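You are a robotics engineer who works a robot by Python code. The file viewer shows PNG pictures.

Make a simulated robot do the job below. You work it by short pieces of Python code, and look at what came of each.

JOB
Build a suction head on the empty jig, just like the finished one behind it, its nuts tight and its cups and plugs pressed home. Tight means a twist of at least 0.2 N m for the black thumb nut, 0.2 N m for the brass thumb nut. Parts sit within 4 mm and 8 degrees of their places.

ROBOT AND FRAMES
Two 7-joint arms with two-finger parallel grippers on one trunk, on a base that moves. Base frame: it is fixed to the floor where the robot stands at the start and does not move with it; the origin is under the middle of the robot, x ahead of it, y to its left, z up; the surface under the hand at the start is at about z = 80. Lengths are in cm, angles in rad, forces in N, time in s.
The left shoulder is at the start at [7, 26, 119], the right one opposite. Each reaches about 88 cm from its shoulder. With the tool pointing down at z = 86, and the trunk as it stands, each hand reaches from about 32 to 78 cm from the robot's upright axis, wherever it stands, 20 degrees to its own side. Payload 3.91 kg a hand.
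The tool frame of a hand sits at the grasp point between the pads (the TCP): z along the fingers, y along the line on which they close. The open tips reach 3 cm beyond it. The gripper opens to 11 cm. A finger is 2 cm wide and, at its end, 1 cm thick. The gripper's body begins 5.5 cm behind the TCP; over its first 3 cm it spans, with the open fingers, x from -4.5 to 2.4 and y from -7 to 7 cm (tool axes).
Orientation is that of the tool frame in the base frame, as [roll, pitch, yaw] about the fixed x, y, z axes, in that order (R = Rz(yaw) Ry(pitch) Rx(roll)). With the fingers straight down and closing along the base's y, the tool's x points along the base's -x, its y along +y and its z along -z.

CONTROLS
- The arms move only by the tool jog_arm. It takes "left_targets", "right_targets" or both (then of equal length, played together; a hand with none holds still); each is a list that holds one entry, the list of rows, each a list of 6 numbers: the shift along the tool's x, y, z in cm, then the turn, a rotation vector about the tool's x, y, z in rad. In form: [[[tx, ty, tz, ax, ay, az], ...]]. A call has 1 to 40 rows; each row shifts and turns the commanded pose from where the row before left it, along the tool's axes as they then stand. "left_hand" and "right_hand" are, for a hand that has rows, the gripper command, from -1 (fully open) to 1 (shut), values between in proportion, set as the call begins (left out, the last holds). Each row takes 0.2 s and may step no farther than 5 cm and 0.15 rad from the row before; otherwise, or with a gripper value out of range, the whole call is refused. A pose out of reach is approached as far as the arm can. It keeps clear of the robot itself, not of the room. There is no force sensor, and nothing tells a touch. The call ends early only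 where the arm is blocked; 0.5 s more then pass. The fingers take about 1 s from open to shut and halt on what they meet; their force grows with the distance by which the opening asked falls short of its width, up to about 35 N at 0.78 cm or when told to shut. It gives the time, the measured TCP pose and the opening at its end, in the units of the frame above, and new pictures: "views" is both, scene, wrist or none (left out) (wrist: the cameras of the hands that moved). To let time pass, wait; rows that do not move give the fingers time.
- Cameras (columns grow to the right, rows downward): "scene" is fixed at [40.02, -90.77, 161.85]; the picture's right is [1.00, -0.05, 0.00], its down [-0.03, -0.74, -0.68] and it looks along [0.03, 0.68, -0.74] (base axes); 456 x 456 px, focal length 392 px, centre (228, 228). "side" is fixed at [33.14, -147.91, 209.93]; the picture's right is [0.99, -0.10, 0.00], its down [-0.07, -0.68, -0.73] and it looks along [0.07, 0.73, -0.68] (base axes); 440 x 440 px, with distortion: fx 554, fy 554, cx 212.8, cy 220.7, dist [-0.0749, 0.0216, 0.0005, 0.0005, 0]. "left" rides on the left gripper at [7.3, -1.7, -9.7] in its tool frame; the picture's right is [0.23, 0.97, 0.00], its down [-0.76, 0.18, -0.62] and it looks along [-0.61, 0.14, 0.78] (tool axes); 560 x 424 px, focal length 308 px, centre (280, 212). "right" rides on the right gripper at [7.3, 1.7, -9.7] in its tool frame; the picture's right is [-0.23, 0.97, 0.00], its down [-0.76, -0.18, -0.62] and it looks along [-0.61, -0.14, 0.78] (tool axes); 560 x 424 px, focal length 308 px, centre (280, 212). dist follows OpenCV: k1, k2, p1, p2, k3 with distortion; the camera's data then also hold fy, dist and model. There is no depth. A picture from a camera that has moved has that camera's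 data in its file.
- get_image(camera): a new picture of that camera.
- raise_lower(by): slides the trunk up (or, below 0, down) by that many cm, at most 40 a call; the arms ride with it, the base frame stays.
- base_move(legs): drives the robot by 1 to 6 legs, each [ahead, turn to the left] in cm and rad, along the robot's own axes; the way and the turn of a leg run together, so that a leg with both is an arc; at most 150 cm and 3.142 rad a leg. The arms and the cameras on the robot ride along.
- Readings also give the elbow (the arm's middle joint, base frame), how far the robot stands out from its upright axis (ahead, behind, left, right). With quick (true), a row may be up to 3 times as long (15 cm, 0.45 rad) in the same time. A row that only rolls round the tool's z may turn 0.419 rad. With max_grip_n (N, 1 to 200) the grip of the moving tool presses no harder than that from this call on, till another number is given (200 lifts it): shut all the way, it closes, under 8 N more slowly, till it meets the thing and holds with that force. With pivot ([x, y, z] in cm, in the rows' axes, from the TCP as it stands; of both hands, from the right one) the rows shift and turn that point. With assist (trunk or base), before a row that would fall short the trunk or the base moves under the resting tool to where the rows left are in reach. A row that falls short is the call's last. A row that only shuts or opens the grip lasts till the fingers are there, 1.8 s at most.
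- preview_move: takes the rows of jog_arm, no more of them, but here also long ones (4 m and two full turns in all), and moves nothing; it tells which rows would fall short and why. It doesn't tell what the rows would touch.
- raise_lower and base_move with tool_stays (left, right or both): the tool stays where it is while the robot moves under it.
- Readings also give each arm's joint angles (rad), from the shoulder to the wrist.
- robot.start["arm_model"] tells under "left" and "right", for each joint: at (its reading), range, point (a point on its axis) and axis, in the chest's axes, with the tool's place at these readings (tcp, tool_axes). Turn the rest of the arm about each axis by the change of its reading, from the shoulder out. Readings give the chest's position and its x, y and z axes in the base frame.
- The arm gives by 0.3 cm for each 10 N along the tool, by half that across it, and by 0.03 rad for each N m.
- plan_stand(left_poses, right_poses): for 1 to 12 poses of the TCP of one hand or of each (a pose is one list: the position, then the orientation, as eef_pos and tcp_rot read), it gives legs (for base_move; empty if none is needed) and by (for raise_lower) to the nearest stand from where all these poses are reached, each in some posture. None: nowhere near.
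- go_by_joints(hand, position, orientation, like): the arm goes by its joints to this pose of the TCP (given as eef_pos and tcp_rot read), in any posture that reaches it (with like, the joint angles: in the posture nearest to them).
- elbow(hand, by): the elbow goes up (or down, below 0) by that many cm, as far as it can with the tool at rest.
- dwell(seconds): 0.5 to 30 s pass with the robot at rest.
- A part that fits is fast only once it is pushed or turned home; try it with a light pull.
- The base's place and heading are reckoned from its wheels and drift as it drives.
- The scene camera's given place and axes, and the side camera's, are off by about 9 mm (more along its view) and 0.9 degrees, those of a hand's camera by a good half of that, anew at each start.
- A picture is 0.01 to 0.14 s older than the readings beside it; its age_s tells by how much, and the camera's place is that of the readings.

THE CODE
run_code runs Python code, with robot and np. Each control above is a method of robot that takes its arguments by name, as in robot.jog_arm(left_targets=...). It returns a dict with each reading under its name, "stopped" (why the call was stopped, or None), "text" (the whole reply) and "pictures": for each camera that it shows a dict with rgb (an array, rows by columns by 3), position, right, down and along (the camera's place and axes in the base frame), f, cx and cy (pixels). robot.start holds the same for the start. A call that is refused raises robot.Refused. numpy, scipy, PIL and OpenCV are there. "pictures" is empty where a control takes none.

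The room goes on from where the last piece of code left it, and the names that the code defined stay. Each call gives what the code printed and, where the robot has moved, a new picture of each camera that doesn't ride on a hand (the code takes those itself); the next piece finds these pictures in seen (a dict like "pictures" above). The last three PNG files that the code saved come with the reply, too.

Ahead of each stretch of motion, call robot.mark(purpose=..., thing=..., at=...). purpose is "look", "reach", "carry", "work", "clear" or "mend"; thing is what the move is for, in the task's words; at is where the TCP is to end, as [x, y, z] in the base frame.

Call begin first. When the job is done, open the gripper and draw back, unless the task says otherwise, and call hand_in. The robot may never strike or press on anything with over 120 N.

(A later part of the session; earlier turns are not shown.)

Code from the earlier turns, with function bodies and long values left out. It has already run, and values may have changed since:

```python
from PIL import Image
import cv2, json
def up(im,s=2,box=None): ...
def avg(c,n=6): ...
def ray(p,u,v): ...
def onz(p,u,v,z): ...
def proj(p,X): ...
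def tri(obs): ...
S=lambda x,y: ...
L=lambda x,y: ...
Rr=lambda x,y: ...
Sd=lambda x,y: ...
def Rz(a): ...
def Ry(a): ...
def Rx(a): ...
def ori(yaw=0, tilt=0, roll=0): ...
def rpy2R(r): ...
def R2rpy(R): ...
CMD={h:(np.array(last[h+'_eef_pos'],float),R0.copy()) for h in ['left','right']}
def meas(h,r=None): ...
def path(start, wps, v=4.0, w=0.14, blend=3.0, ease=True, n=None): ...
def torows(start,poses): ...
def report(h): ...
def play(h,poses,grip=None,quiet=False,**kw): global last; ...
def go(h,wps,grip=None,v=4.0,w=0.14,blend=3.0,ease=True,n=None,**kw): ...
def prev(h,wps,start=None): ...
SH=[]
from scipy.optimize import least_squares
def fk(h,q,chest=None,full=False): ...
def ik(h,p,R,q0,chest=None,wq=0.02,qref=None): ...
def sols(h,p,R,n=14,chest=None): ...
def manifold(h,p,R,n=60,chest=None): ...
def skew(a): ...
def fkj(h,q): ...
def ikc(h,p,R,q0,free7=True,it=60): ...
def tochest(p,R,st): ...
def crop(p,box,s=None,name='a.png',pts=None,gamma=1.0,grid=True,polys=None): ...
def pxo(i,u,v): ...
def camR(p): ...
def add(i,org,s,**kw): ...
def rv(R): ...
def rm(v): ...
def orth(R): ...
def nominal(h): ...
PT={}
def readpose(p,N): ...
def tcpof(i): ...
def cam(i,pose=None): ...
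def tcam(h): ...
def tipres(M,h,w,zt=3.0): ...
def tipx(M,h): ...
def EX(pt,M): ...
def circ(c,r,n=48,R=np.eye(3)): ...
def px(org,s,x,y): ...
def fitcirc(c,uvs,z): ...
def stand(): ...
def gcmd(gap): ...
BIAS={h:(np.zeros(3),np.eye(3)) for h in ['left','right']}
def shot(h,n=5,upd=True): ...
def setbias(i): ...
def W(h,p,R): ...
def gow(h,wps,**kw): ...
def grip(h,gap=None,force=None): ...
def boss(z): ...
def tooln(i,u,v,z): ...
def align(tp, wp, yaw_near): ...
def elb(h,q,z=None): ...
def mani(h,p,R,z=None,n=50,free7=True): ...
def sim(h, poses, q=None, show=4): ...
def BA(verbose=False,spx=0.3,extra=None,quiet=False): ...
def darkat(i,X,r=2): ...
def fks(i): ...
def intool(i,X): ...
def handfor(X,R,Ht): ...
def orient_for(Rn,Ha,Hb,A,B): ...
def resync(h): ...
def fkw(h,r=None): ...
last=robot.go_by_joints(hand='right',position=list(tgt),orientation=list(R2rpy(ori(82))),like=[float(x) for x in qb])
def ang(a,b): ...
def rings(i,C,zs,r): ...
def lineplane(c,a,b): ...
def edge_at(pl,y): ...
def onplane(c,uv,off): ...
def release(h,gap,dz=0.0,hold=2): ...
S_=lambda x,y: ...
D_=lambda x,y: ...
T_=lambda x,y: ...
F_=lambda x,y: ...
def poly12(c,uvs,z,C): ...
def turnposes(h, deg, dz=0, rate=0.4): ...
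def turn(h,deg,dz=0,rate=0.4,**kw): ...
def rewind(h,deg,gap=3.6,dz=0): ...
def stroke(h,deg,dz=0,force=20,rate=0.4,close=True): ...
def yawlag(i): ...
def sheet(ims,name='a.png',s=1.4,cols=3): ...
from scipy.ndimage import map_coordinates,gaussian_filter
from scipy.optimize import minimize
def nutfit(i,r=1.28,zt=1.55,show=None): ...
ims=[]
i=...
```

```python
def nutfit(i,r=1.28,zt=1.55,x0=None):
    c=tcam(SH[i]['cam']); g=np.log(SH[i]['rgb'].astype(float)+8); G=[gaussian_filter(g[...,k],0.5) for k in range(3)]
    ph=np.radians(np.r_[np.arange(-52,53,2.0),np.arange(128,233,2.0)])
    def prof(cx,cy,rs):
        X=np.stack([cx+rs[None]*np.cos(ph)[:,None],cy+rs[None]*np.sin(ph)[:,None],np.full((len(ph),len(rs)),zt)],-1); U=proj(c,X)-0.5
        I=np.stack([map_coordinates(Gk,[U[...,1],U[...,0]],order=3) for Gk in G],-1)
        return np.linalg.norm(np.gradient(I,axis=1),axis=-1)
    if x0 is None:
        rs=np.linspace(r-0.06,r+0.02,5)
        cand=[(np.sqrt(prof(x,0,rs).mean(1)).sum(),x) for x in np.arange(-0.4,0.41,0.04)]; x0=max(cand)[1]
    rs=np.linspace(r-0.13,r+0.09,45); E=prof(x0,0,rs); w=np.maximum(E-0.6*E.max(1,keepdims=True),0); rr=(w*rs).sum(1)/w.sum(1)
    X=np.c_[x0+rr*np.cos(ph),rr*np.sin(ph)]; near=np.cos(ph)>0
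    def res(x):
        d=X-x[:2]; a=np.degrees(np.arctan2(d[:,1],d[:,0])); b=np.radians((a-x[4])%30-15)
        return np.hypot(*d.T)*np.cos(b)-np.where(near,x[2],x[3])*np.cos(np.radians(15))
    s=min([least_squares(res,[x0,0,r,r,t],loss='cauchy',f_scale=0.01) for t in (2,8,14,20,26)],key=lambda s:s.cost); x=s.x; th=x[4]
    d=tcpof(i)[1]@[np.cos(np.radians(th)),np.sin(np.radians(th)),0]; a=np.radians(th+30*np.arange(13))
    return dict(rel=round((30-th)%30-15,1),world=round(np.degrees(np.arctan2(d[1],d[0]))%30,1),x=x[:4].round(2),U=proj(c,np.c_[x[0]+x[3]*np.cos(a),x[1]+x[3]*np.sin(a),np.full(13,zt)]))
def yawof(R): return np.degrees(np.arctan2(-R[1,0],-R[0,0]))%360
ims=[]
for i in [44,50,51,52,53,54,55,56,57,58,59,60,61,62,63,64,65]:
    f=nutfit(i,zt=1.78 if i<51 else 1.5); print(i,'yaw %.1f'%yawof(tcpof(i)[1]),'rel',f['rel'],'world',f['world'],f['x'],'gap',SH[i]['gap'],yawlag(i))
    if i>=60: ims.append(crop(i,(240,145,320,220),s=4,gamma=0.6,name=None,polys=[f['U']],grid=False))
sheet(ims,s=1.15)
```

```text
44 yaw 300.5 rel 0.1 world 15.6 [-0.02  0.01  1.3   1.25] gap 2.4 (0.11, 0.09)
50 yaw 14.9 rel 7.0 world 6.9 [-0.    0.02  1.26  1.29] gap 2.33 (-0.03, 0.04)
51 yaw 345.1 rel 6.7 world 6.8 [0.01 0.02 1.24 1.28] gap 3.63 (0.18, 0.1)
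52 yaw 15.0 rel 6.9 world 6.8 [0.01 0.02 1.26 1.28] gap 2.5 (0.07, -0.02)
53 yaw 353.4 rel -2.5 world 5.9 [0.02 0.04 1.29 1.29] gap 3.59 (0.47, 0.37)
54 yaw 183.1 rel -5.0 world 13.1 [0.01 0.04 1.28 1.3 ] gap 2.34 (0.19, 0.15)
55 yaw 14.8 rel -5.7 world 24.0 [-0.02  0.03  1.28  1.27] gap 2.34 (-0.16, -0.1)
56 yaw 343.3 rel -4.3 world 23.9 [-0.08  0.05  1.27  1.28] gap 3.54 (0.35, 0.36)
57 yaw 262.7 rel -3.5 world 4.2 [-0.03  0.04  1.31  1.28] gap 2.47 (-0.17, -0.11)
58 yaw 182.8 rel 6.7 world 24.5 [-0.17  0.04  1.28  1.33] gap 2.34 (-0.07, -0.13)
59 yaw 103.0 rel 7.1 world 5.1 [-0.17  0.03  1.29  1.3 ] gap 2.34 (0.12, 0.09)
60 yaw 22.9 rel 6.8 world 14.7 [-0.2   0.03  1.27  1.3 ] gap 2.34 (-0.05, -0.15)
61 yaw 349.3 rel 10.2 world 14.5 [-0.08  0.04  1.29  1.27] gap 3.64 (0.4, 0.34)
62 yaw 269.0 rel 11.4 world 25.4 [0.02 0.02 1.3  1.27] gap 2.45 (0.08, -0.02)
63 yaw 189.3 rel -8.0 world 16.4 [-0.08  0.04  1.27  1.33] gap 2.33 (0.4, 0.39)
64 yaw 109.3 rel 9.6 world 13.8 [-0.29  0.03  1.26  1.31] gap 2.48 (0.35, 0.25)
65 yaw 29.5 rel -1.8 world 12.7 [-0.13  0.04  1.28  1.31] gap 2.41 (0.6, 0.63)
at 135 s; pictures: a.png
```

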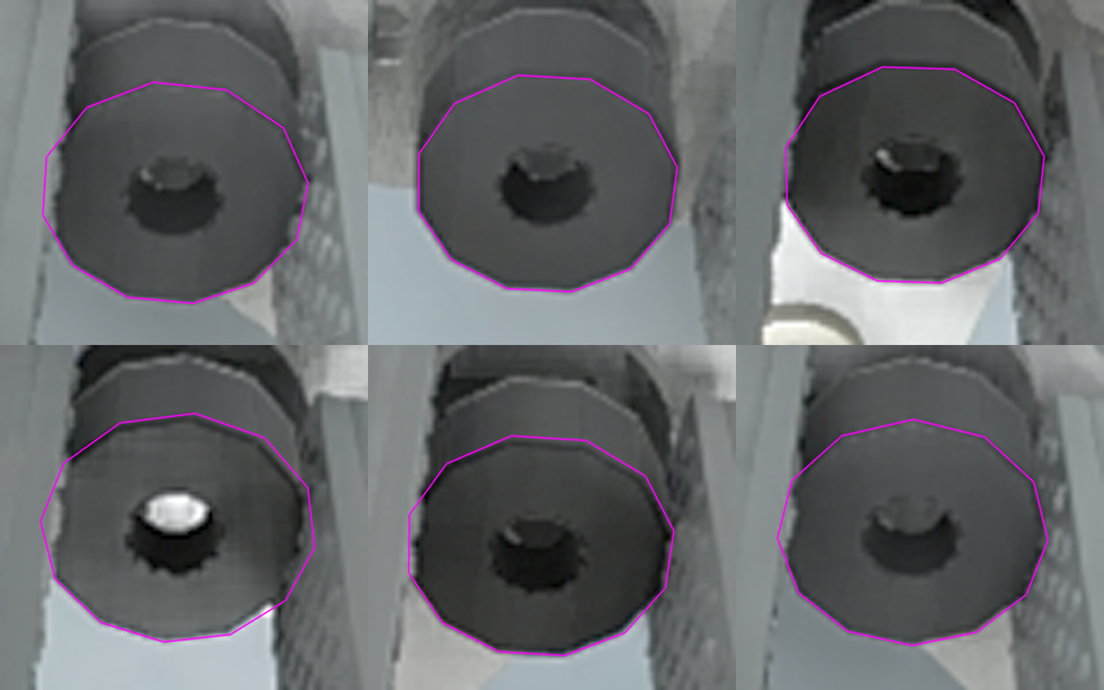

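```python
stroke('left',-17,dz=0,force=32,close=True,rate=0.1)
i=shot('left'); f=nutfit(i,zt=1.5); print('yaw %.1f'%yawof(tcpof(i)[1]),'rel',f['rel'],'world',f['world'],f['x'],'gap',SH[i]['gap'],yawlag(i))
crop(i,(150,0,420,240),gamma=0.7,polys=[f['U']],pts=proj(cam(i),[PT[k] for k in ['J1','J2','J3','J4','GD']]))
```

```text
left pos [54.34  2.86 91.94] err [-0.08  0.05  0.26] rot err(deg) [0.25 0.01 1.13] gap 2.37 q [ 1.55 -0.21 -2.26  1.48 -0.89  0.03 -2.88] t 136.0 chestz 136.06
shot 66 left est [54.35  2.83 91.95] est-cmd [-0.07  0.03  0.28] [0.25 0.11 1.11] est-fk [-0.03 -0.07 -0.05] [ 0.12  0.01 -0.03]
yaw 13.0 rel -1.4 world 26.6 [-0.13  0.04  1.3   1.31] gap 2.37 (1.11, 1.14)
a.png origin 150 0 scale 4
at 136 s; pictures: scene, side, a.png
```

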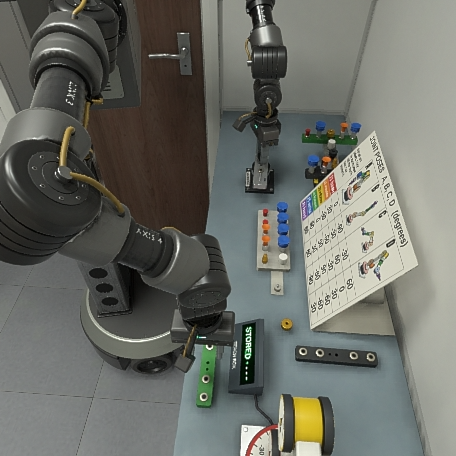

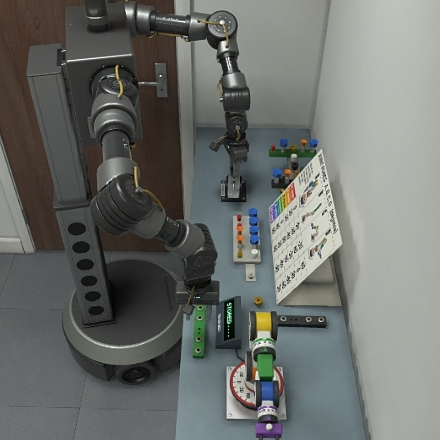

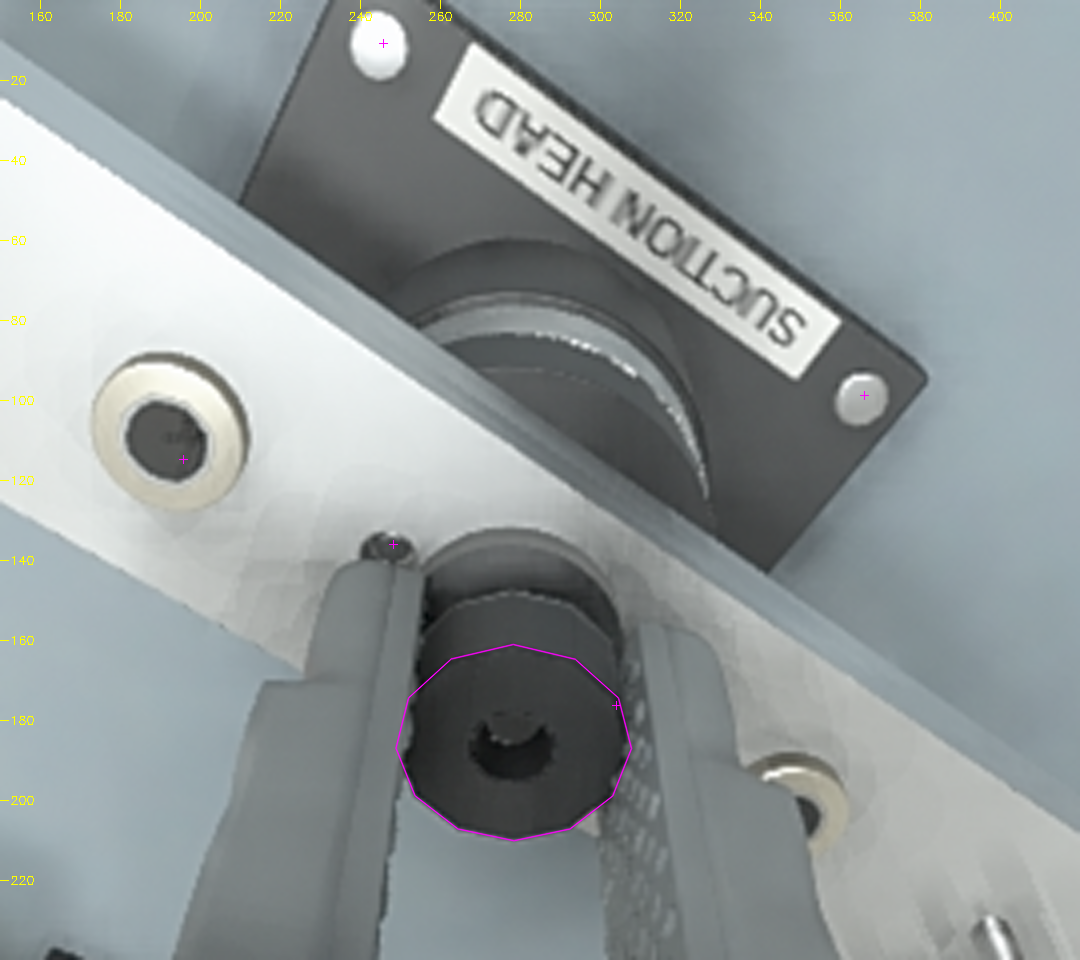

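```python
add(66,(150,0),4,J1=(379,44),J2=(861,399))
def rollpath(h,pts,deg,v=4.0,w=0.3,blend=3.0,span=(0,1)):
    p,R=CMD[h]; pts=[np.array(x,float) for x in pts]; a=-np.radians(deg); n=None
    for it in range(60):
        ps=path((p,R),[(x,R) for x in pts],v=v,blend=blend,n=n); N=len(ps)
        s=np.clip(((np.arange(N)+1)/N-span[0])/(span[1]-span[0]),0,1); s=0.5*s+0.5*(3*s*s-2*s**3)
        if np.abs(np.diff(np.r_[0,s])).max()*abs(a)<=w: break
        n=N+1
    return [(x,R@rm([0,0,a*t])) for (x,_),t in zip(ps,s)]
def gor(h,pts,deg=0,grip=None,v=4.0,w=0.33,blend=3.0,span=(0,1),**kw):
    return play(h,rollpath(h,[np.array(x,float)-BIAS[h][0] for x in pts],deg,v,w,blend,span),grip,**kw)
robot.mark(purpose='clear',thing='the tight black thumb nut',at=[67,22.5,99])
release('left',4.2,0.15,hold=1)
pts=[(54.4,2.85,98.5),(67,22,99.5)]
q=sim('left',rollpath('left',pts,257,span=(0.1,1)))
gor('left',pts,257,span=(0.1,1))
print(last['left_elbow'],last['stands out'])
i=shot('left')
crop(i,(0,0,560,300),2,gamma=0.8,pts=proj(cam(i),[PT['BN']]))
```

```text
0 [54.42  2.81 92.44] q [ 1.56 -0.21 -2.26  1.49 -0.89  0.04 -2.89] elbow [ 51.19  21.01 133.7 ] m 0.11 j7 e 0.00
4 [54.76  3.39 97.68] q [ 1.62 -0.14 -2.11  1.58 -1.02  0.04 -2.41] elbow [ 51.58  23.4  136.34] m 0.26 j2 e 0.00
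8 [57.68  7.84 98.76] q [ 1.56  0.   -1.97  1.55 -1.17  0.   -1.57] elbow [ 51.72  28.61 134.63] m 0.30 j5 e 0.00
12 [61.07 12.99 99.03] q [ 1.49  0.13 -1.83  1.45 -1.29 -0.05 -0.61] elbow [ 51.11  33.18 132.22] m 0.17 j5 e 0.00
16 [64.46 18.14 99.3 ] q [ 1.43  0.21 -1.69  1.31 -1.39 -0.09  0.24] elbow [ 50.27  36.2  130.48] m 0.08 j5 e 0.00
20 [67.  22.  99.5] q [ 1.4   0.25 -1.6   1.17 -1.43 -0.12  0.79] elbow [ 49.8   37.46 129.65] m 0.03 j5 e 0.00
elbow y range 21.00912694183311 37.4642531697227
Traceback (most recent call last):
  File "code91", line 17, in <module>
    gor('left',pts,257,span=(0.1,1))
    ~~~^^^^^^^^^^^^^^^^^^^^^^^^^^^^^
  File "code91", line 12, in gor
    return play(h,rollpath(h,[np.array(x,float)-BIAS[h][0] for x in pts],deg,v,w,blend,span),grip,**kw)
  File "code4", line 59, in play
    last=robot.jog_arm(**a,**kw)
Refused: row 3 steps farther than a row can; nothing moved
at 137 s; pictures: scene, side
```

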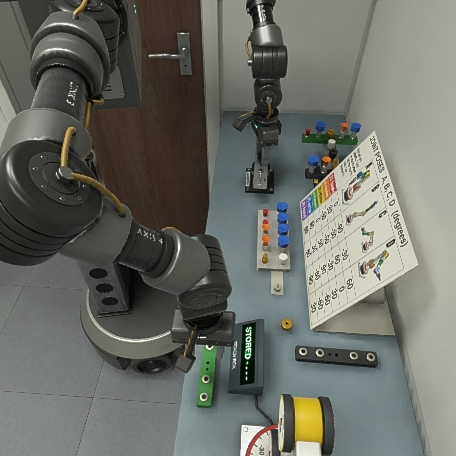

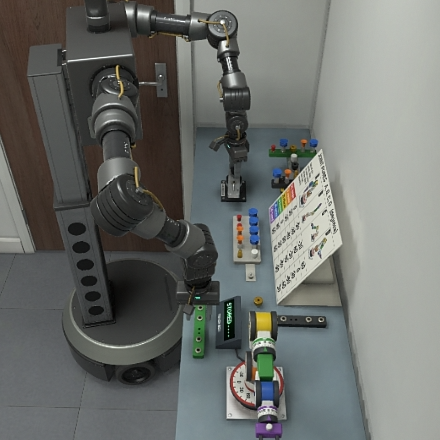

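```python
wps=[((54.4,2.85,98),ori(50)),((59,12,100),ori(150,0)),((63,22,100),ori(225,-10)),((65,28,99),ori(268,-20))]
q=sim('left',path(CMD['left'],wps,w=0.148))
robot.mark(purpose='clear',thing='the tight black thumb nut',at=[65,28,99])
gow('left',wps,w=0.148)
print(last['left_elbow'],last['stands out'])
i=shot('left')
crop(i,(0,0,560,300),2,gamma=0.8,pts=proj(cam(i),[PT['BN']]))
```

```text
0 [54.42  2.81 92.36] q [ 1.55 -0.21 -2.25  1.49 -0.9   0.03 -2.84] elbow [ 51.19  21.13 133.44] m 0.16 j7 e 0.00
4 [54.54  3.11 96.67] q [ 1.58 -0.14 -2.1   1.56 -1.04  0.02 -2.3 ] elbow [ 51.55  23.25 135.04] m 0.26 j2 e 0.00
8 [55.76  5.56 98.59] q [ 1.58 -0.05 -2.    1.58 -1.14 -0.   -1.79] elbow [ 51.75  26.52 134.99] m 0.32 j5 e 0.00
12 [57.28  8.59 99.25] q [ 1.55  0.03 -1.93  1.58 -1.22 -0.03 -1.31] elbow [ 51.64  29.78 134.15] m 0.25 j5 e 0.00
16 [58.93 11.99 99.85] q [ 1.52  0.12 -1.86  1.56 -1.28 -0.04 -0.84] elbow [ 51.24  33.   133.41] m 0.19 j5 e 0.00
20 [ 60.52  15.81 100.  ] q [ 1.5   0.21 -1.81  1.58 -1.33 -0.14 -0.33] elbow [ 50.56  36.11 132.63] m 0.14 j5 e 0.00
24 [62.27 20.19 99.99] q [ 1.48  0.27 -1.77  1.56 -1.38 -0.23  0.17] elbow [ 49.87  38.39 132.  ] m 0.08 j5 e 0.00
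28 [63.88 24.63 99.56] q [ 1.48  0.25 -1.81  1.44 -1.47 -0.25  0.65] elbow [ 50.04  37.79 131.92] m 0.00 j5 e 0.00
32 [65. 28. 99.] q [ 1.52  0.18 -1.95  1.26 -1.47 -0.13  0.97] elbow [ 50.75  35.38 132.91] m 0.00 j5 e 0.00
elbow y range 21.133309586827014 38.88297085731294
left pos [65.   27.92 99.16] err [-0.09 -0.04  0.31] rot err(deg) [ 0.13 -0.06  0.33] gap 4.19 q [ 1.62  0.14 -2.17  1.33 -1.31  0.01  1.06] t 143.7 chestz 136.17
[51.16, 34.32, 136.05] [63.4, 28.4, 36.6, 70.4]
shot 67 left est [64.99 27.84 99.19] est-cmd [-0.1  -0.13  0.34] [ 0.15 -0.02  0.29] est-fk [ 0.15 -0.17 -0.01] [ 0.07 -0.12  0.  ]
a.png origin 0 0 scale 2
at 144 s; pictures: scene, side, a.png
```

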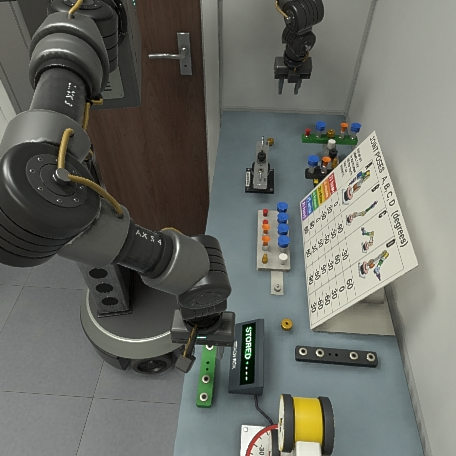

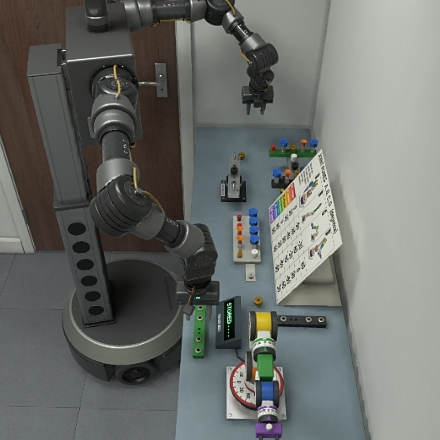

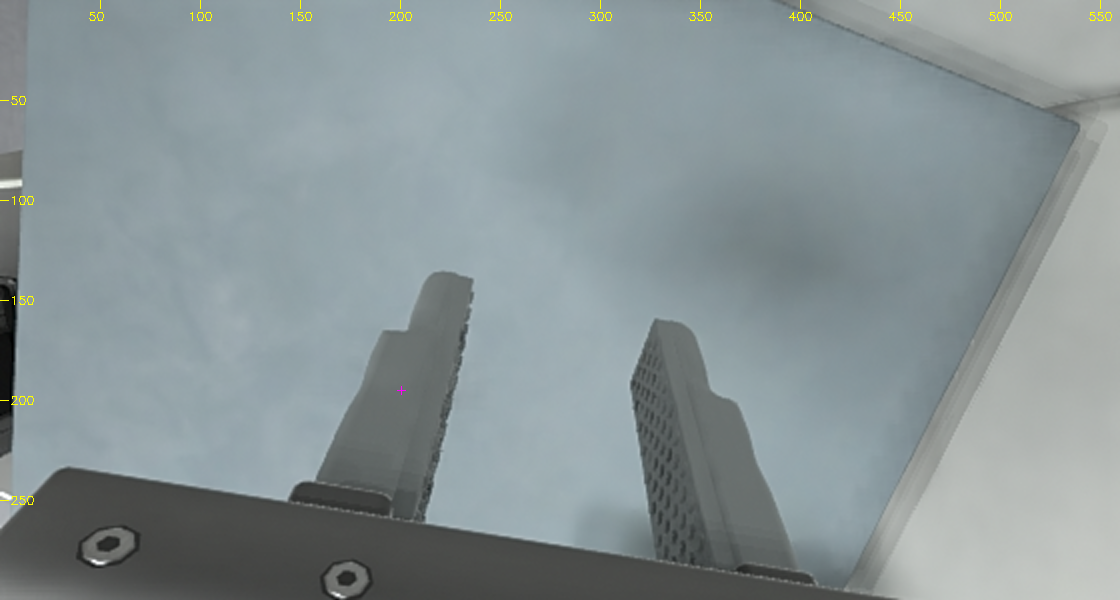

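```python
BA(['GH0','GH1','G1','G4'],quiet=True); setbias(41)
yg=ang(PT['G4'],PT['G1']); g0=PT['GH0']; print(yg)
robot.mark(purpose='reach',thing='the green cross bar',at=[g0[0],g0[1],83.25])
gow('right',[((g0[0],g0[1],86.5),ori(yg)),((g0[0],g0[1],83.25),ori(yg))],v=2.5,blend=1.5)
i=shot('right',8)
crop(i,(200,0,370,290),gamma=0.9,name='a.png',pts=proj(cam(i),[PT[k] for k in ['G1','G2','G3','G4','GH0','GH1']]))
```

```text
rms px 0.15
GH0 [ 37.8  -56.63  81.49] +- [0.04 0.05 0.08]
GH1 [ 37.65 -58.02  81.44] +- [0.04 0.05 0.08]
G1 [ 38.61 -49.48  81.87] +- [0.04 0.05 0.07]
G4 [ 37.   -63.76  81.84] +- [0.05 0.05 0.09]
83.58138330890561
right pos [ 37.72 -56.62  83.24] err [-0.01 -0.11  0.15] rot err(deg) [ 0.05 -0.34  0.02] gap 4.4 q [ 1.16  1.47 -2.3   1.72 -0.43 -0.17  0.38] t 145.4 chestz 135.39
shot 68 right est [ 37.76 -56.62  83.24] est-cmd [ 0.03 -0.11  0.15] [ 0.04 -0.34  0.01] est-fk [0.06 0.03 0.1 ] [0.04 0.03 0.02]
a.png origin 200 0 scale 3
at 145 s; pictures: scene, side, a.png
```

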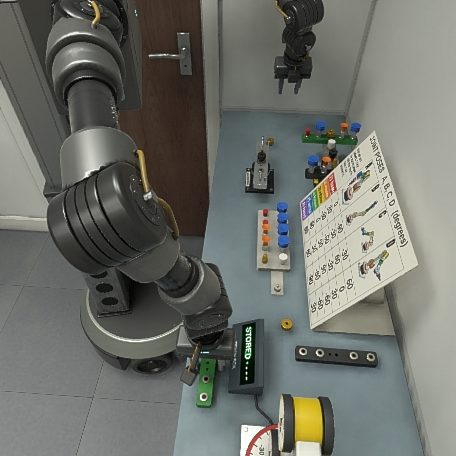

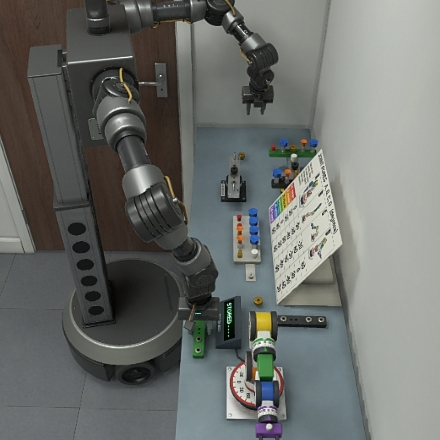

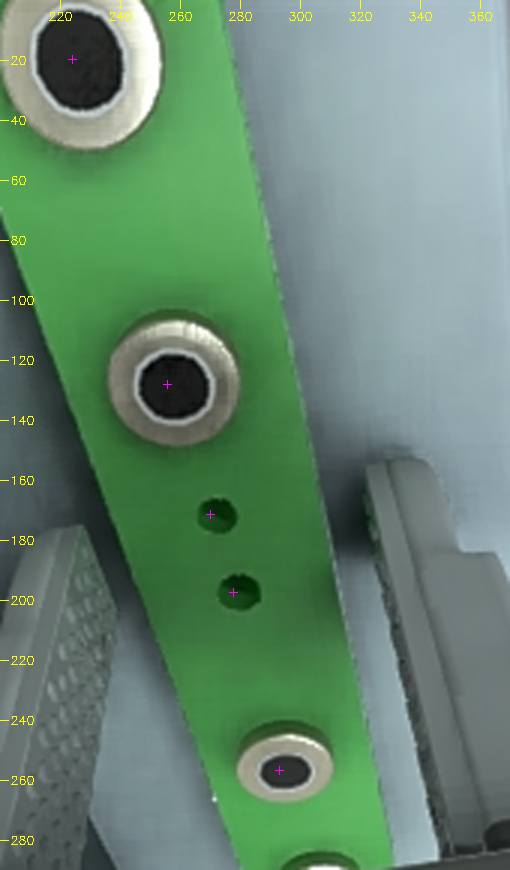

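```python
add(68,(200,0),3,G4=(79,61),G3=(174,387),G2=(285,772),GH1=(218,515),GH0=(239,592))
grip('right',force=30)
assert 2.3<last['right_finger_gap']<3.2
iG=shot('right',8)
BA(['GH0','GH1','G2','G3'],quiet=True); setbias(68)
S1_=PT['GT']+8.8*np.array([np.cos(np.radians(83.2)),np.sin(np.radians(83.2)),0]); S1_[2]=90.95
robot.mark(purpose='carry',thing="the green cross bar, onto the beam's left stud",at=[S1_[0],S1_[1],91.5])
p0=tcpof(68)[0]
wps=[(p0+[0,0,5],ori(yg)),((40,-46,94),ori(yg+4)),((50,-12,97),ori(150)),((55.0,6.6,95.6),ori(173))]
q=sim('right',path(CMD['right'],wps))
gow('right',wps,w=0.148)
i=shot('right',10)
crop(i,(100,0,420,290),gamma=0.8,name='a.png',pts=proj(cam(i),[PT[k] for k in ['J2','J4','A1']]+[S1_]))
```

```text
right pos [ 37.73 -56.61  83.21] err [-0.   -0.1   0.12] rot err(deg) [-0.58 -0.27 -0.04] gap 2.95 q [ 1.16  1.46 -2.3   1.72 -0.43 -0.18  0.38] t 146.3 chestz 135.39
shot 69 right est [ 37.74 -56.65  83.19] est-cmd [ 0.01 -0.14  0.1 ] [-0.5  -0.28 -0.06] est-fk [0.02 0.06 0.1 ] [-0.01  0.01  0.02]
rms px 0.15
GH0 [ 37.77 -56.62  81.47] +- [0.04 0.04 0.07]
GH1 [ 37.61 -58.    81.45] +- [0.04 0.04 0.07]
G2 [ 38.19 -53.04  81.89] +- [0.04 0.04 0.06]
G3 [ 37.38 -60.16  81.87] +- [0.04 0.04 0.07]
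0 [ 37.76 -56.55  84.68] q [ 1.21  1.51 -2.28  1.75 -0.51 -0.18  0.37] elbow [ 27.37 -61.47 131.81] m 0.29 j3 e 0.00
4 [ 39.91 -46.61  93.48] q [ 1.4   1.54 -2.1   2.17 -0.96 -0.38  0.67] elbow [ 27.22 -61.61 133.19] m 0.35 j4 e 0.00
8 [ 44.26 -31.53  95.28] q [ 1.44  1.04 -2.07  2.34 -1.15 -0.46  0.9 ] elbow [ 43.89 -53.28 131.07] m 0.17 j4 e 0.00
12 [ 48.73 -16.33  96.62] q [ 1.48  0.53 -1.99  2.22 -1.24 -0.34  0.85] elbow [ 54.94 -37.48 131.12] m 0.23 j5 e 0.00
16 [52.94 -1.05 96.18] q [ 1.48  0.13 -1.93  1.82 -1.23 -0.18  0.5 ] elbow [ 57.17 -22.54 130.95] m 0.23 j5 e 0.00
19 [55.   6.6 95.6] q [ 1.48 -0.06 -1.94  1.53 -1.21 -0.08  0.26] elbow [ 56.03 -15.15 130.82] m 0.26 j5 e 0.00
elbow y range -62.08835868154993 -15.145572420849822
right pos [55.06  6.62 95.25] err [ 0.14 -0.11 -0.21] rot err(deg) [-0.35  0.05 -0.16] gap 2.95 q [ 1.47 -0.07 -1.96  1.5  -1.2  -0.07  0.25] t 150.9 chestz 135.99
shot 70 right est [55.08  6.6  95.29] est-cmd [ 0.16 -0.13 -0.18] [-0.36  0.05 -0.15] est-fk [ 0.05 -0.03 -0.02] [0.1  0.12 0.12]
a.png origin 100 0 scale 3
at 151 s; pictures: scene, side, a.png
```

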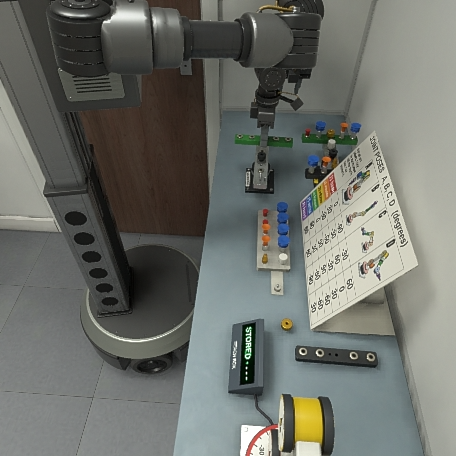

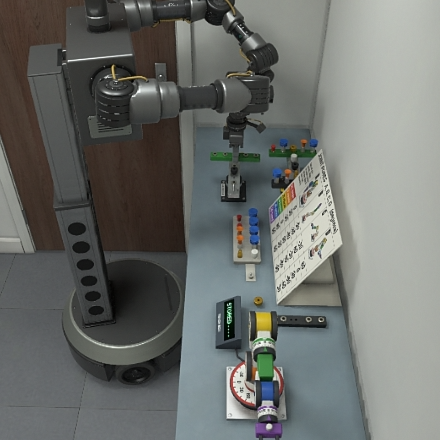

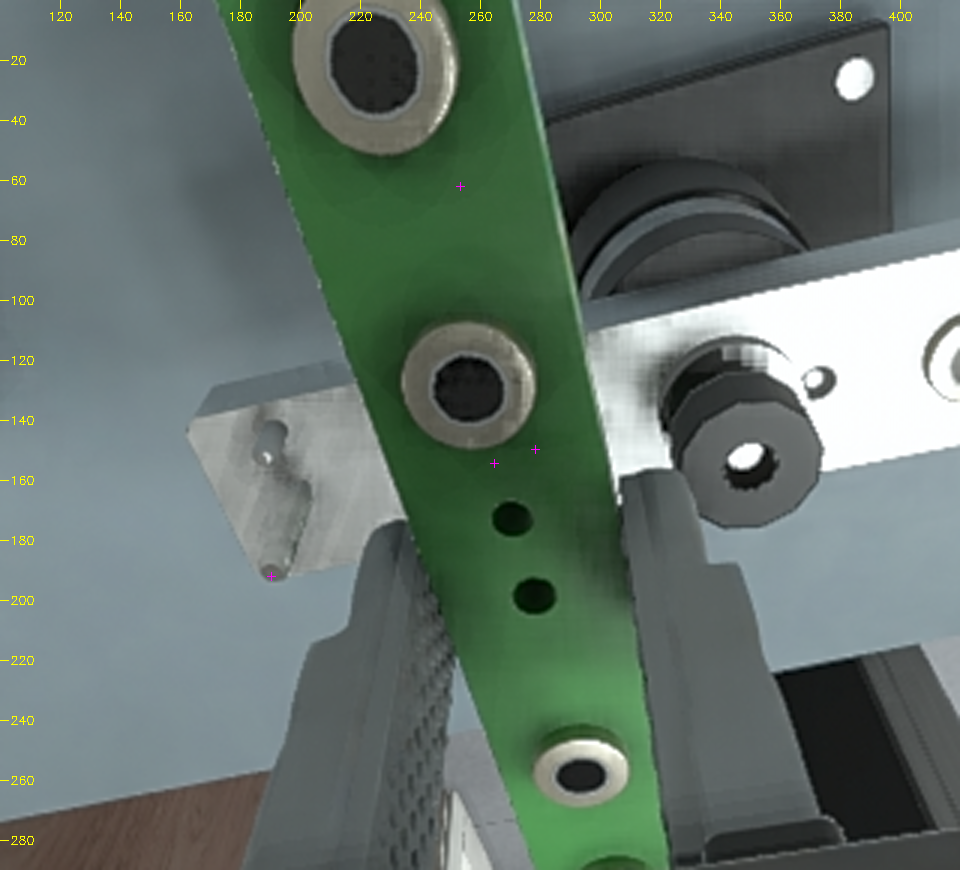

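```python
a=crop(70,(165,130,215,200),s=10,name=None,gamma=1.3); b=crop(70,(250,150,300,220),s=10,name=None,gamma=0.7)
Image.fromarray(np.hstack([a,b])).save('a.png')
a=crop(66,(365,215,425,285),s=8,name=None,pts=proj(cam(66),[S1_])); b=crop(70,(335,10,395,80),s=8,name=None,pts=proj(cam(70),[PT['J3']]))
Image.fromarray(np.hstack([a,b])).save('b.png')
crop(66,(20,0,230,140),name='c.png')
```

```text
c.png origin 20 0 scale 5
at 151 s; pictures: a.png, b.png, c.png
```

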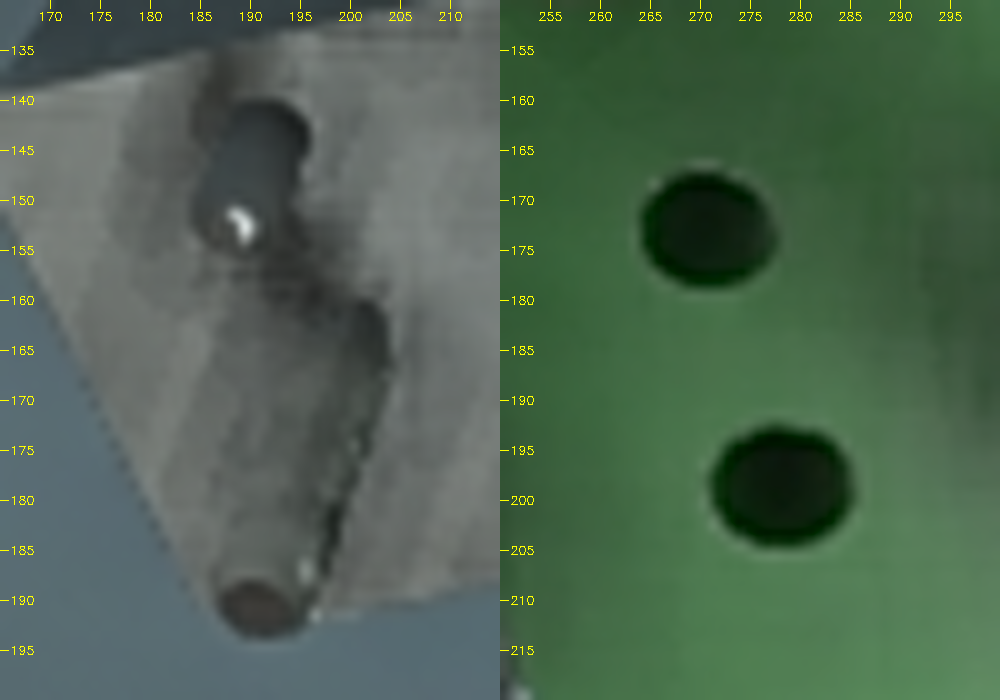

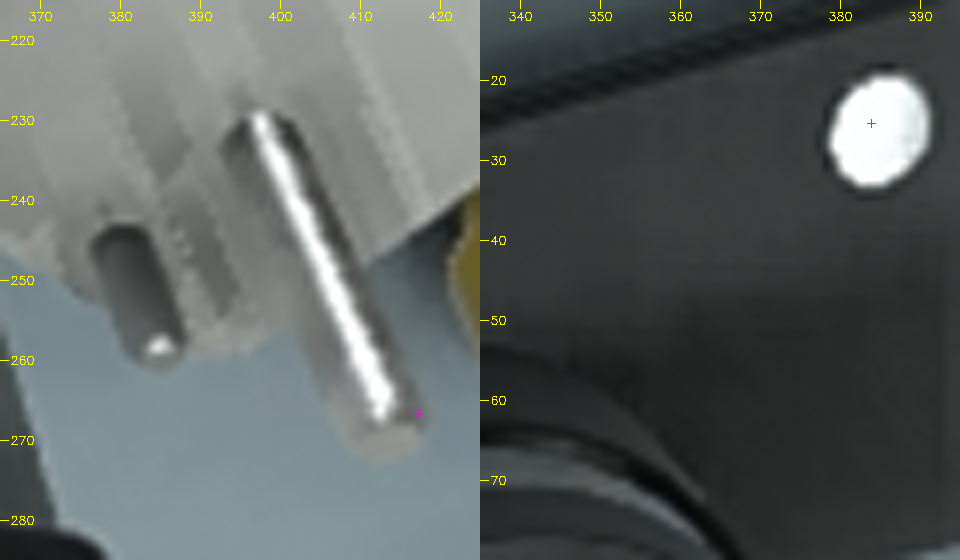

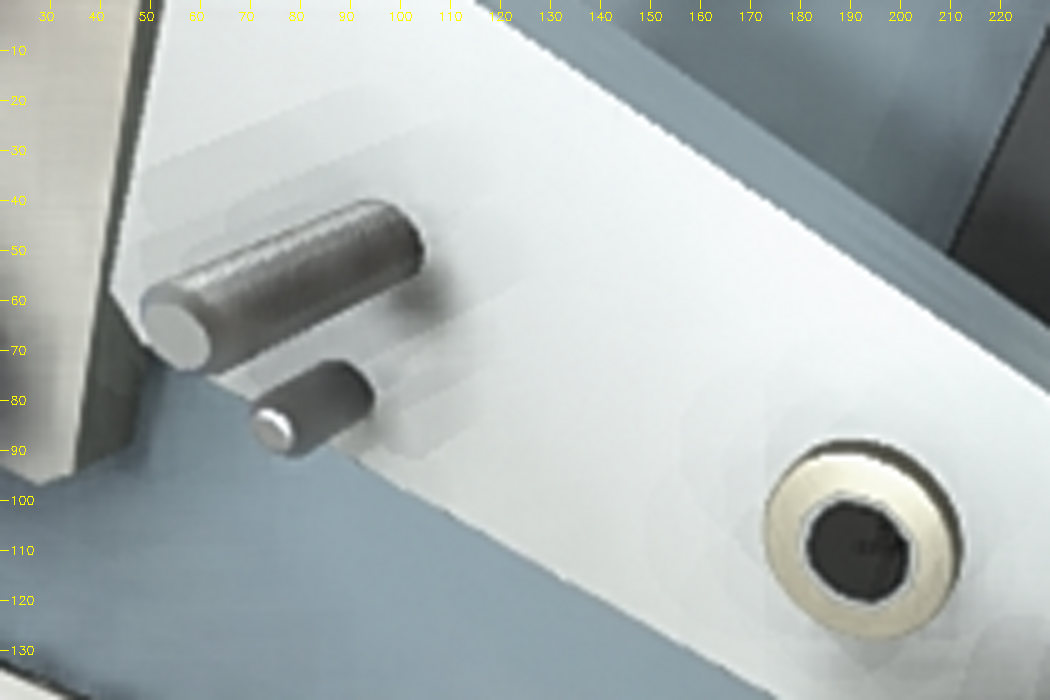

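```python
add(70,(275,10),8,J3=(880,130))
BA(quiet=True); setbias(70)
c=cam(70); c66=cam(66)
Sa=onz(c,*px((165,130),10,260,608),90.97); Pa=onz(c,*px((165,130),10,232,230),89.17)
print(Sa,Pa,np.linalg.norm((Sa-Pa)[:2]),ang(Sa,Pa))
print('tri',tri([(c,*px((165,130),10,260,608)),(c66,*px((365,215),8,388,444))]),tri([(c,*px((165,130),10,232,230)),(c66,*px((365,215),8,164,355))]))
Sb=onz(c66,*px((20,0),5,177,336),90.97);Pb=onz(c66,*px((20,0),5,270,430),89.17); print(Sb,Pb,ang(Sb,Pb),ang(Sb,Sa))
Nn=onz(c,*px((100,0),3,751,465),90.62); print('nut',Nn,ang(Nn,Sa))
zt=np.mean([tcpof(68)[0][2],tcpof(69)[0][2]])-81.45
HG0=tooln(70,*px((200,150),10,782,487),zt); HG1=tooln(70,*px((200,150),10,707,230),zt); HGa=tooln(70,*px((100,0),3,468,388),zt-.42); HGb=tooln(70,*px((100,0),3,581,775),zt-.42)
print(zt,HG0,HG1,HGa,HGb)
```

```text
rms px 0.15
[55.51 11.54 90.97] [56.88 11.35 89.17] 1.3853168901007211 -8.007479630453467
tri (array([55.58, 11.45, 91.11]), [0.01, 0.01]) (array([56.92, 11.29, 89.29]), [0.0, 0.0])
[53.15 -5.87 90.97] [54.52 -6.08 89.17] -8.752571404990292 82.30415623519805
nut [54.37  2.85 90.62] 82.57075824077809
1.7604149167570995 [-0.07 -0.02  1.76] [ 1.34 -0.02  1.76] [ 3.56 -0.03  1.34] [-3.68 -0.04  1.34]
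at 151 s; pictures: none, as the robot has not moved
```

```python
PT['Sa']=Sa.copy()
Rg_=orient_for(ori(172.3),HGb,HGa,np.zeros(3),[np.cos(np.radians(-7.7)),np.sin(np.radians(-7.7)),0])
gow('right',[(handfor([Sa[0]-0.05,Sa[1]-0.8,93.5],Rg_,HG0),Rg_),(handfor([Sa[0],Sa[1],92.95],Rg_,HG0),Rg_)],v=2,blend=0.8)
i=shot('right',10)
crop(i,(200,0,500,260),gamma=0.8,name='a.png',pts=np.vstack([proj(cam(i),[PT[k] for k in ['J2','J3','J4','A1']]+[Sa,Nn]),proj(tcam('right'),[HG0,HG1])]))
print(tcpof(i)[0]+tcpof(i)[1]@HG0,Sa)
```

```text
right pos [55.47 11.45 94.62] err [ 0.11 -0.15 -0.29] rot err(deg) [-0.31  0.1  -0.33] gap 2.95 q [ 1.44 -0.2  -1.96  1.3  -1.19 -0.03  0.2 ] t 152.5 chestz 135.99
shot 71 right est [55.56 11.49 94.63] est-cmd [ 0.2  -0.12 -0.27] [-0.29  0.07 -0.29] est-fk [ 0.16 -0.02 -0.01] [ 0.1   0.11 -0.1 ]
a.png origin 200 0 scale 3
[55.49 11.51 92.87] [55.51 11.54 90.97]
at 152 s; pictures: scene, side, a.png
```

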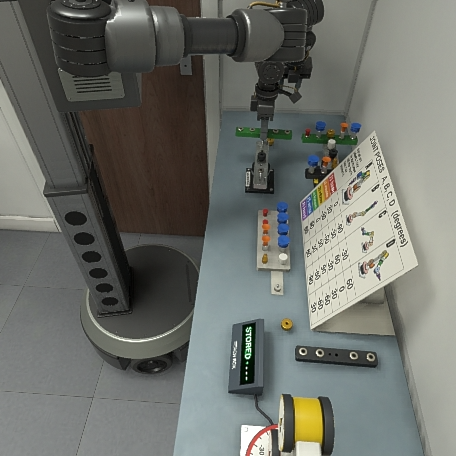

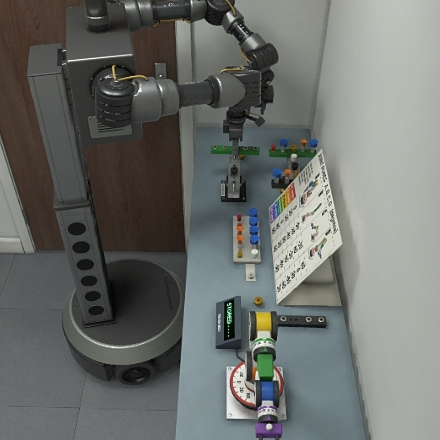

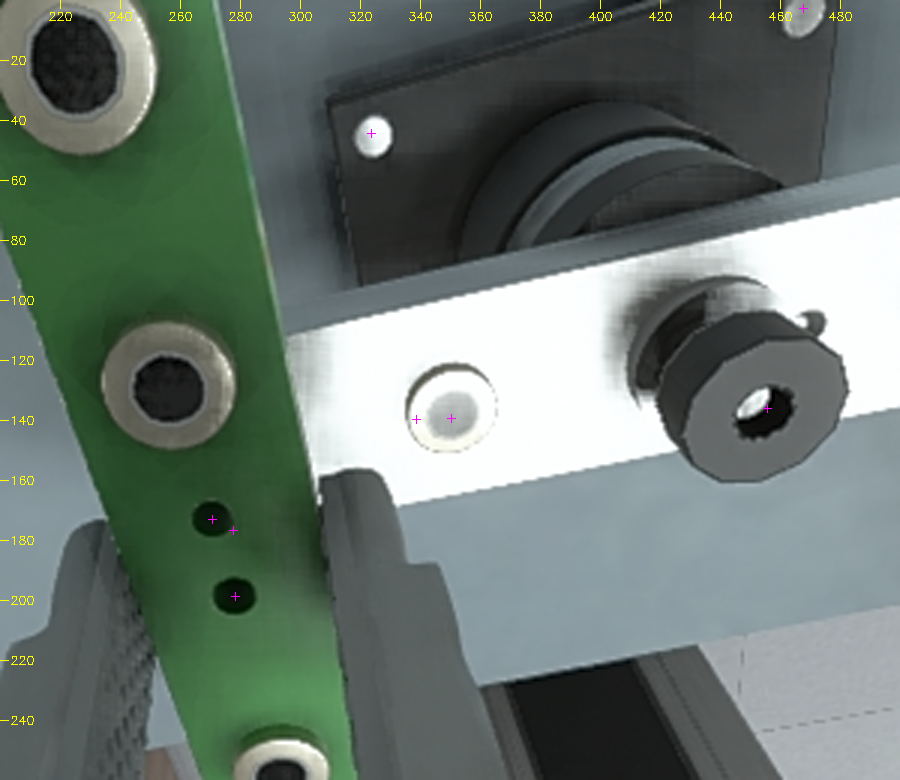

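```python
add(71,(200,0),3,J4=(374,136),NK=(764,411)); add(70,(100,0),3,NK=(751,465)); add(66,(150,0),4,NK=(512,745))
BA(['NK'],quiet=True); setbias(71)
Sa=onz(cam(70),*px((165,130),10,260,608),90.97)
print(tcpof(71)[0]+tcpof(71)[1]@HG0,Sa)
gow('right',[(handfor([Sa[0],Sa[1],92.75],Rg_,HG0),Rg_),(handfor([Sa[0],Sa[1],90.95],Rg_,HG0),Rg_)],v=0.5,blend=0.05)
i=shot('right',10)
crop(i,(200,0,500,260),gamma=0.7,name='a.png',pts=np.vstack([proj(cam(i),[PT[k] for k in ['J3','J4','NK']]+[Sa]),proj(tcam('right'),[HG1,HGa,HGb])]))
print(tcpof(i)[0]+tcpof(i)[1]@HG0,Sa)
```

```text
rms px 0.15
NK [54.33  2.86 90.55] +- [0.02 0.02 0.04]
[55.54 11.53 92.89] [55.51 11.56 90.97]
right pos [55.51 11.53 92.72] err [ 0.19 -0.1  -0.25] rot err(deg) [-0.23  0.11 -0.46] gap 2.95 q [ 1.41 -0.21 -1.98  1.26 -1.16 -0.04  0.17] t 153.9 chestz 135.99
shot 72 right est [55.62 11.47 92.78] est-cmd [ 0.29 -0.17 -0.19] [-0.23  0.07 -0.44] est-fk [ 0.27 -0.02  0.09] [ 0.1   0.07 -0.06]
a.png origin 200 0 scale 3
[55.55 11.49 91.02] [55.51 11.56 90.97]
at 154 s; pictures: scene, side, a.png
```

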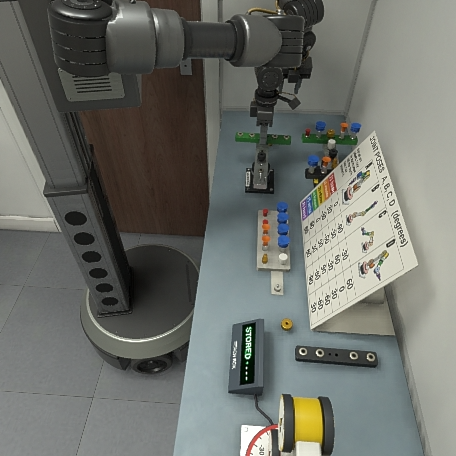

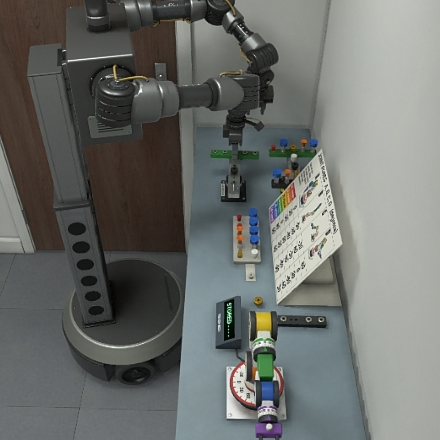

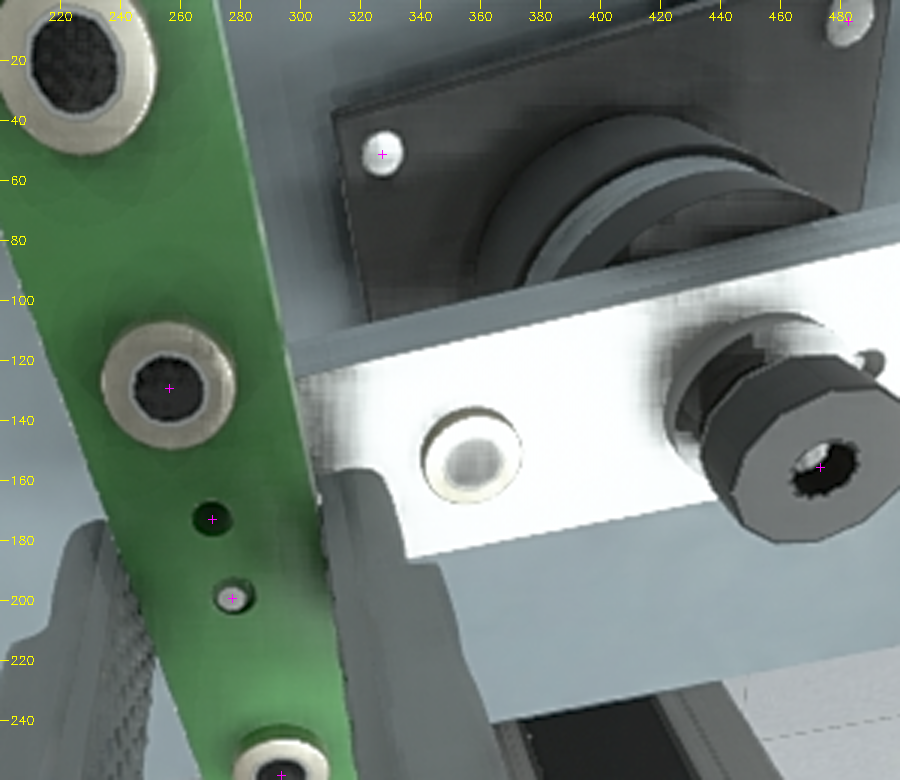

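```python
add(72,(200,0),3,J4=(383,153),NK=(824,467))
p,R=CMD['right']
go('right',[(p+[0,0,-1.45],R)],v=0.45)
i=shot('right',10)
crop(i,(200,0,540,260),gamma=0.7,name='a.png',pts=np.vstack([proj(cam(i),[PT[k] for k in ['J3','J4','NK']]+[Sa]),proj(tcam('right'),[HG1,HGa,HGb])]))
print(tcpof(i)[0]+tcpof(i)[1]@HG0,Sa)
```

```text
right pos [55.4  11.51 91.27] err [ 0.08 -0.12 -0.25] rot err(deg) [-0.13 -0.02 -0.46] gap 2.95 q [ 1.38 -0.23 -2.02  1.23 -1.13 -0.04  0.16] t 155.6 chestz 136.32
shot 73 right est [55.49 11.51 91.33] est-cmd [ 0.17 -0.12 -0.19] [-0.17 -0.04 -0.43] est-fk [ 0.11 -0.03 -0.01] [ 0.13  0.17 -0.12]
a.png origin 200 0 scale 3
[55.43 11.54 89.57] [55.51 11.56 90.97]
at 156 s; pictures: scene, side, a.png
```

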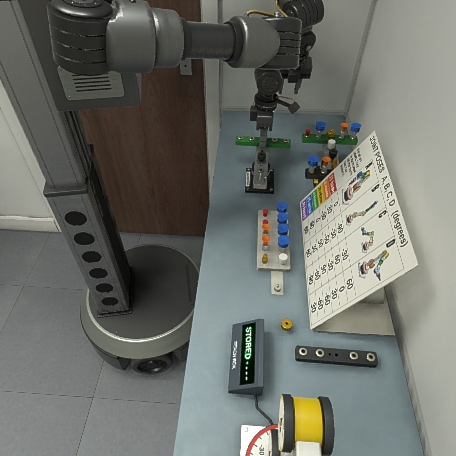

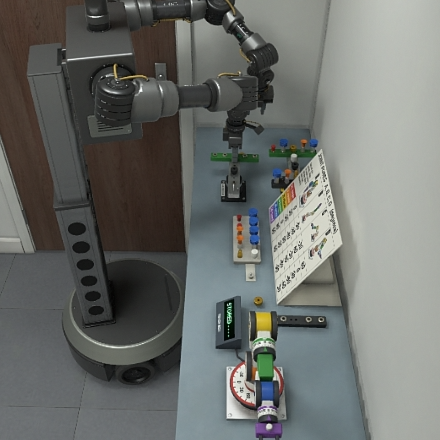

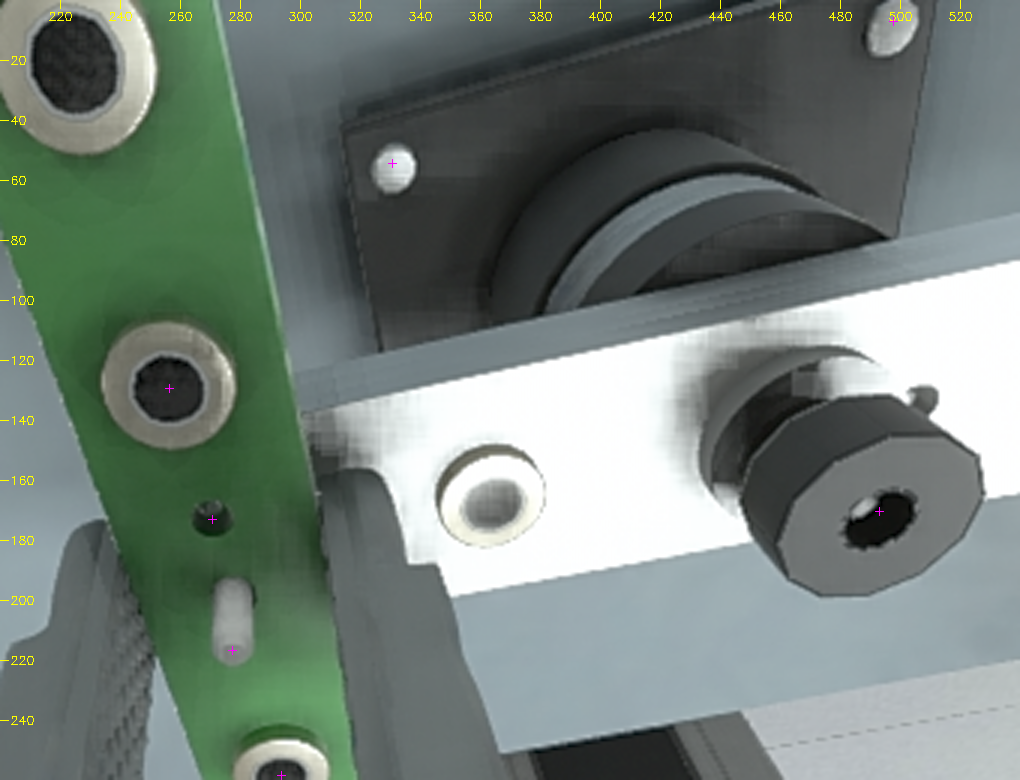

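```python
add(73,(200,0),3,J4=(393,168),J3=(891,26),NK=(880,519))
p,R=CMD['right']
go('right',[(p+[0,0,-0.3],R)],v=0.3)
i=shot('right',10)
crop(i,(200,0,540,260),gamma=0.7,name='a.png',pts=np.vstack([proj(cam(i),[PT[k] for k in ['J3','J4','NK']]+[Sa]),proj(tcam('right'),[HG1,HGa,HGb])]))
print(tcpof(i)[0]+tcpof(i)[1]@HG0,Sa)
def shift(a,b,box):
    x0,y0,x1,y1=box; f=lambda i:cv2.cvtColor(SH[i]['rgb'],cv2.COLOR_RGB2GRAY)[y0:y1,x0:x1].astype(np.float32)
    w=np.eye(2,3,dtype=np.float32); cv2.findTransformECC(f(a),f(b),w,cv2.MOTION_TRANSLATION,(3,100,1e-6),None,1); return w[:,2]
for n,b in dict(J4=(315,40,348,72),nut=(450,135,535,205),port=(340,140,390,190),stud=(262,205,292,228),hole=(235,105,280,152)).items(): print(n,shift(73,i,b))
```

```text
right pos [55.46 11.69 91.28] err [0.14 0.06 0.06] rot err(deg) [-0.47 -0.32 -0.23] gap 2.95 q [ 1.38 -0.23 -2.02  1.22 -1.13 -0.04  0.15] t 156.3 chestz 136.33
shot 74 right est [55.51 11.64 91.25] est-cmd [0.19 0.01 0.03] [-0.43 -0.21 -0.26] est-fk [ 0.03  0.09 -0.04] [ 0.02 -0.03  0.1 ]
a.png origin 200 0 scale 3
[55.45 11.66 89.48] [55.51 11.56 90.97]
J4 [ 0.66 -0.13]
nut [1.12 0.57]
port [-0.12 -0.01]
stud [-0.72 -0.86]
hole [-0.03  0.02]
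at 156 s; pictures: scene, side, a.png
```

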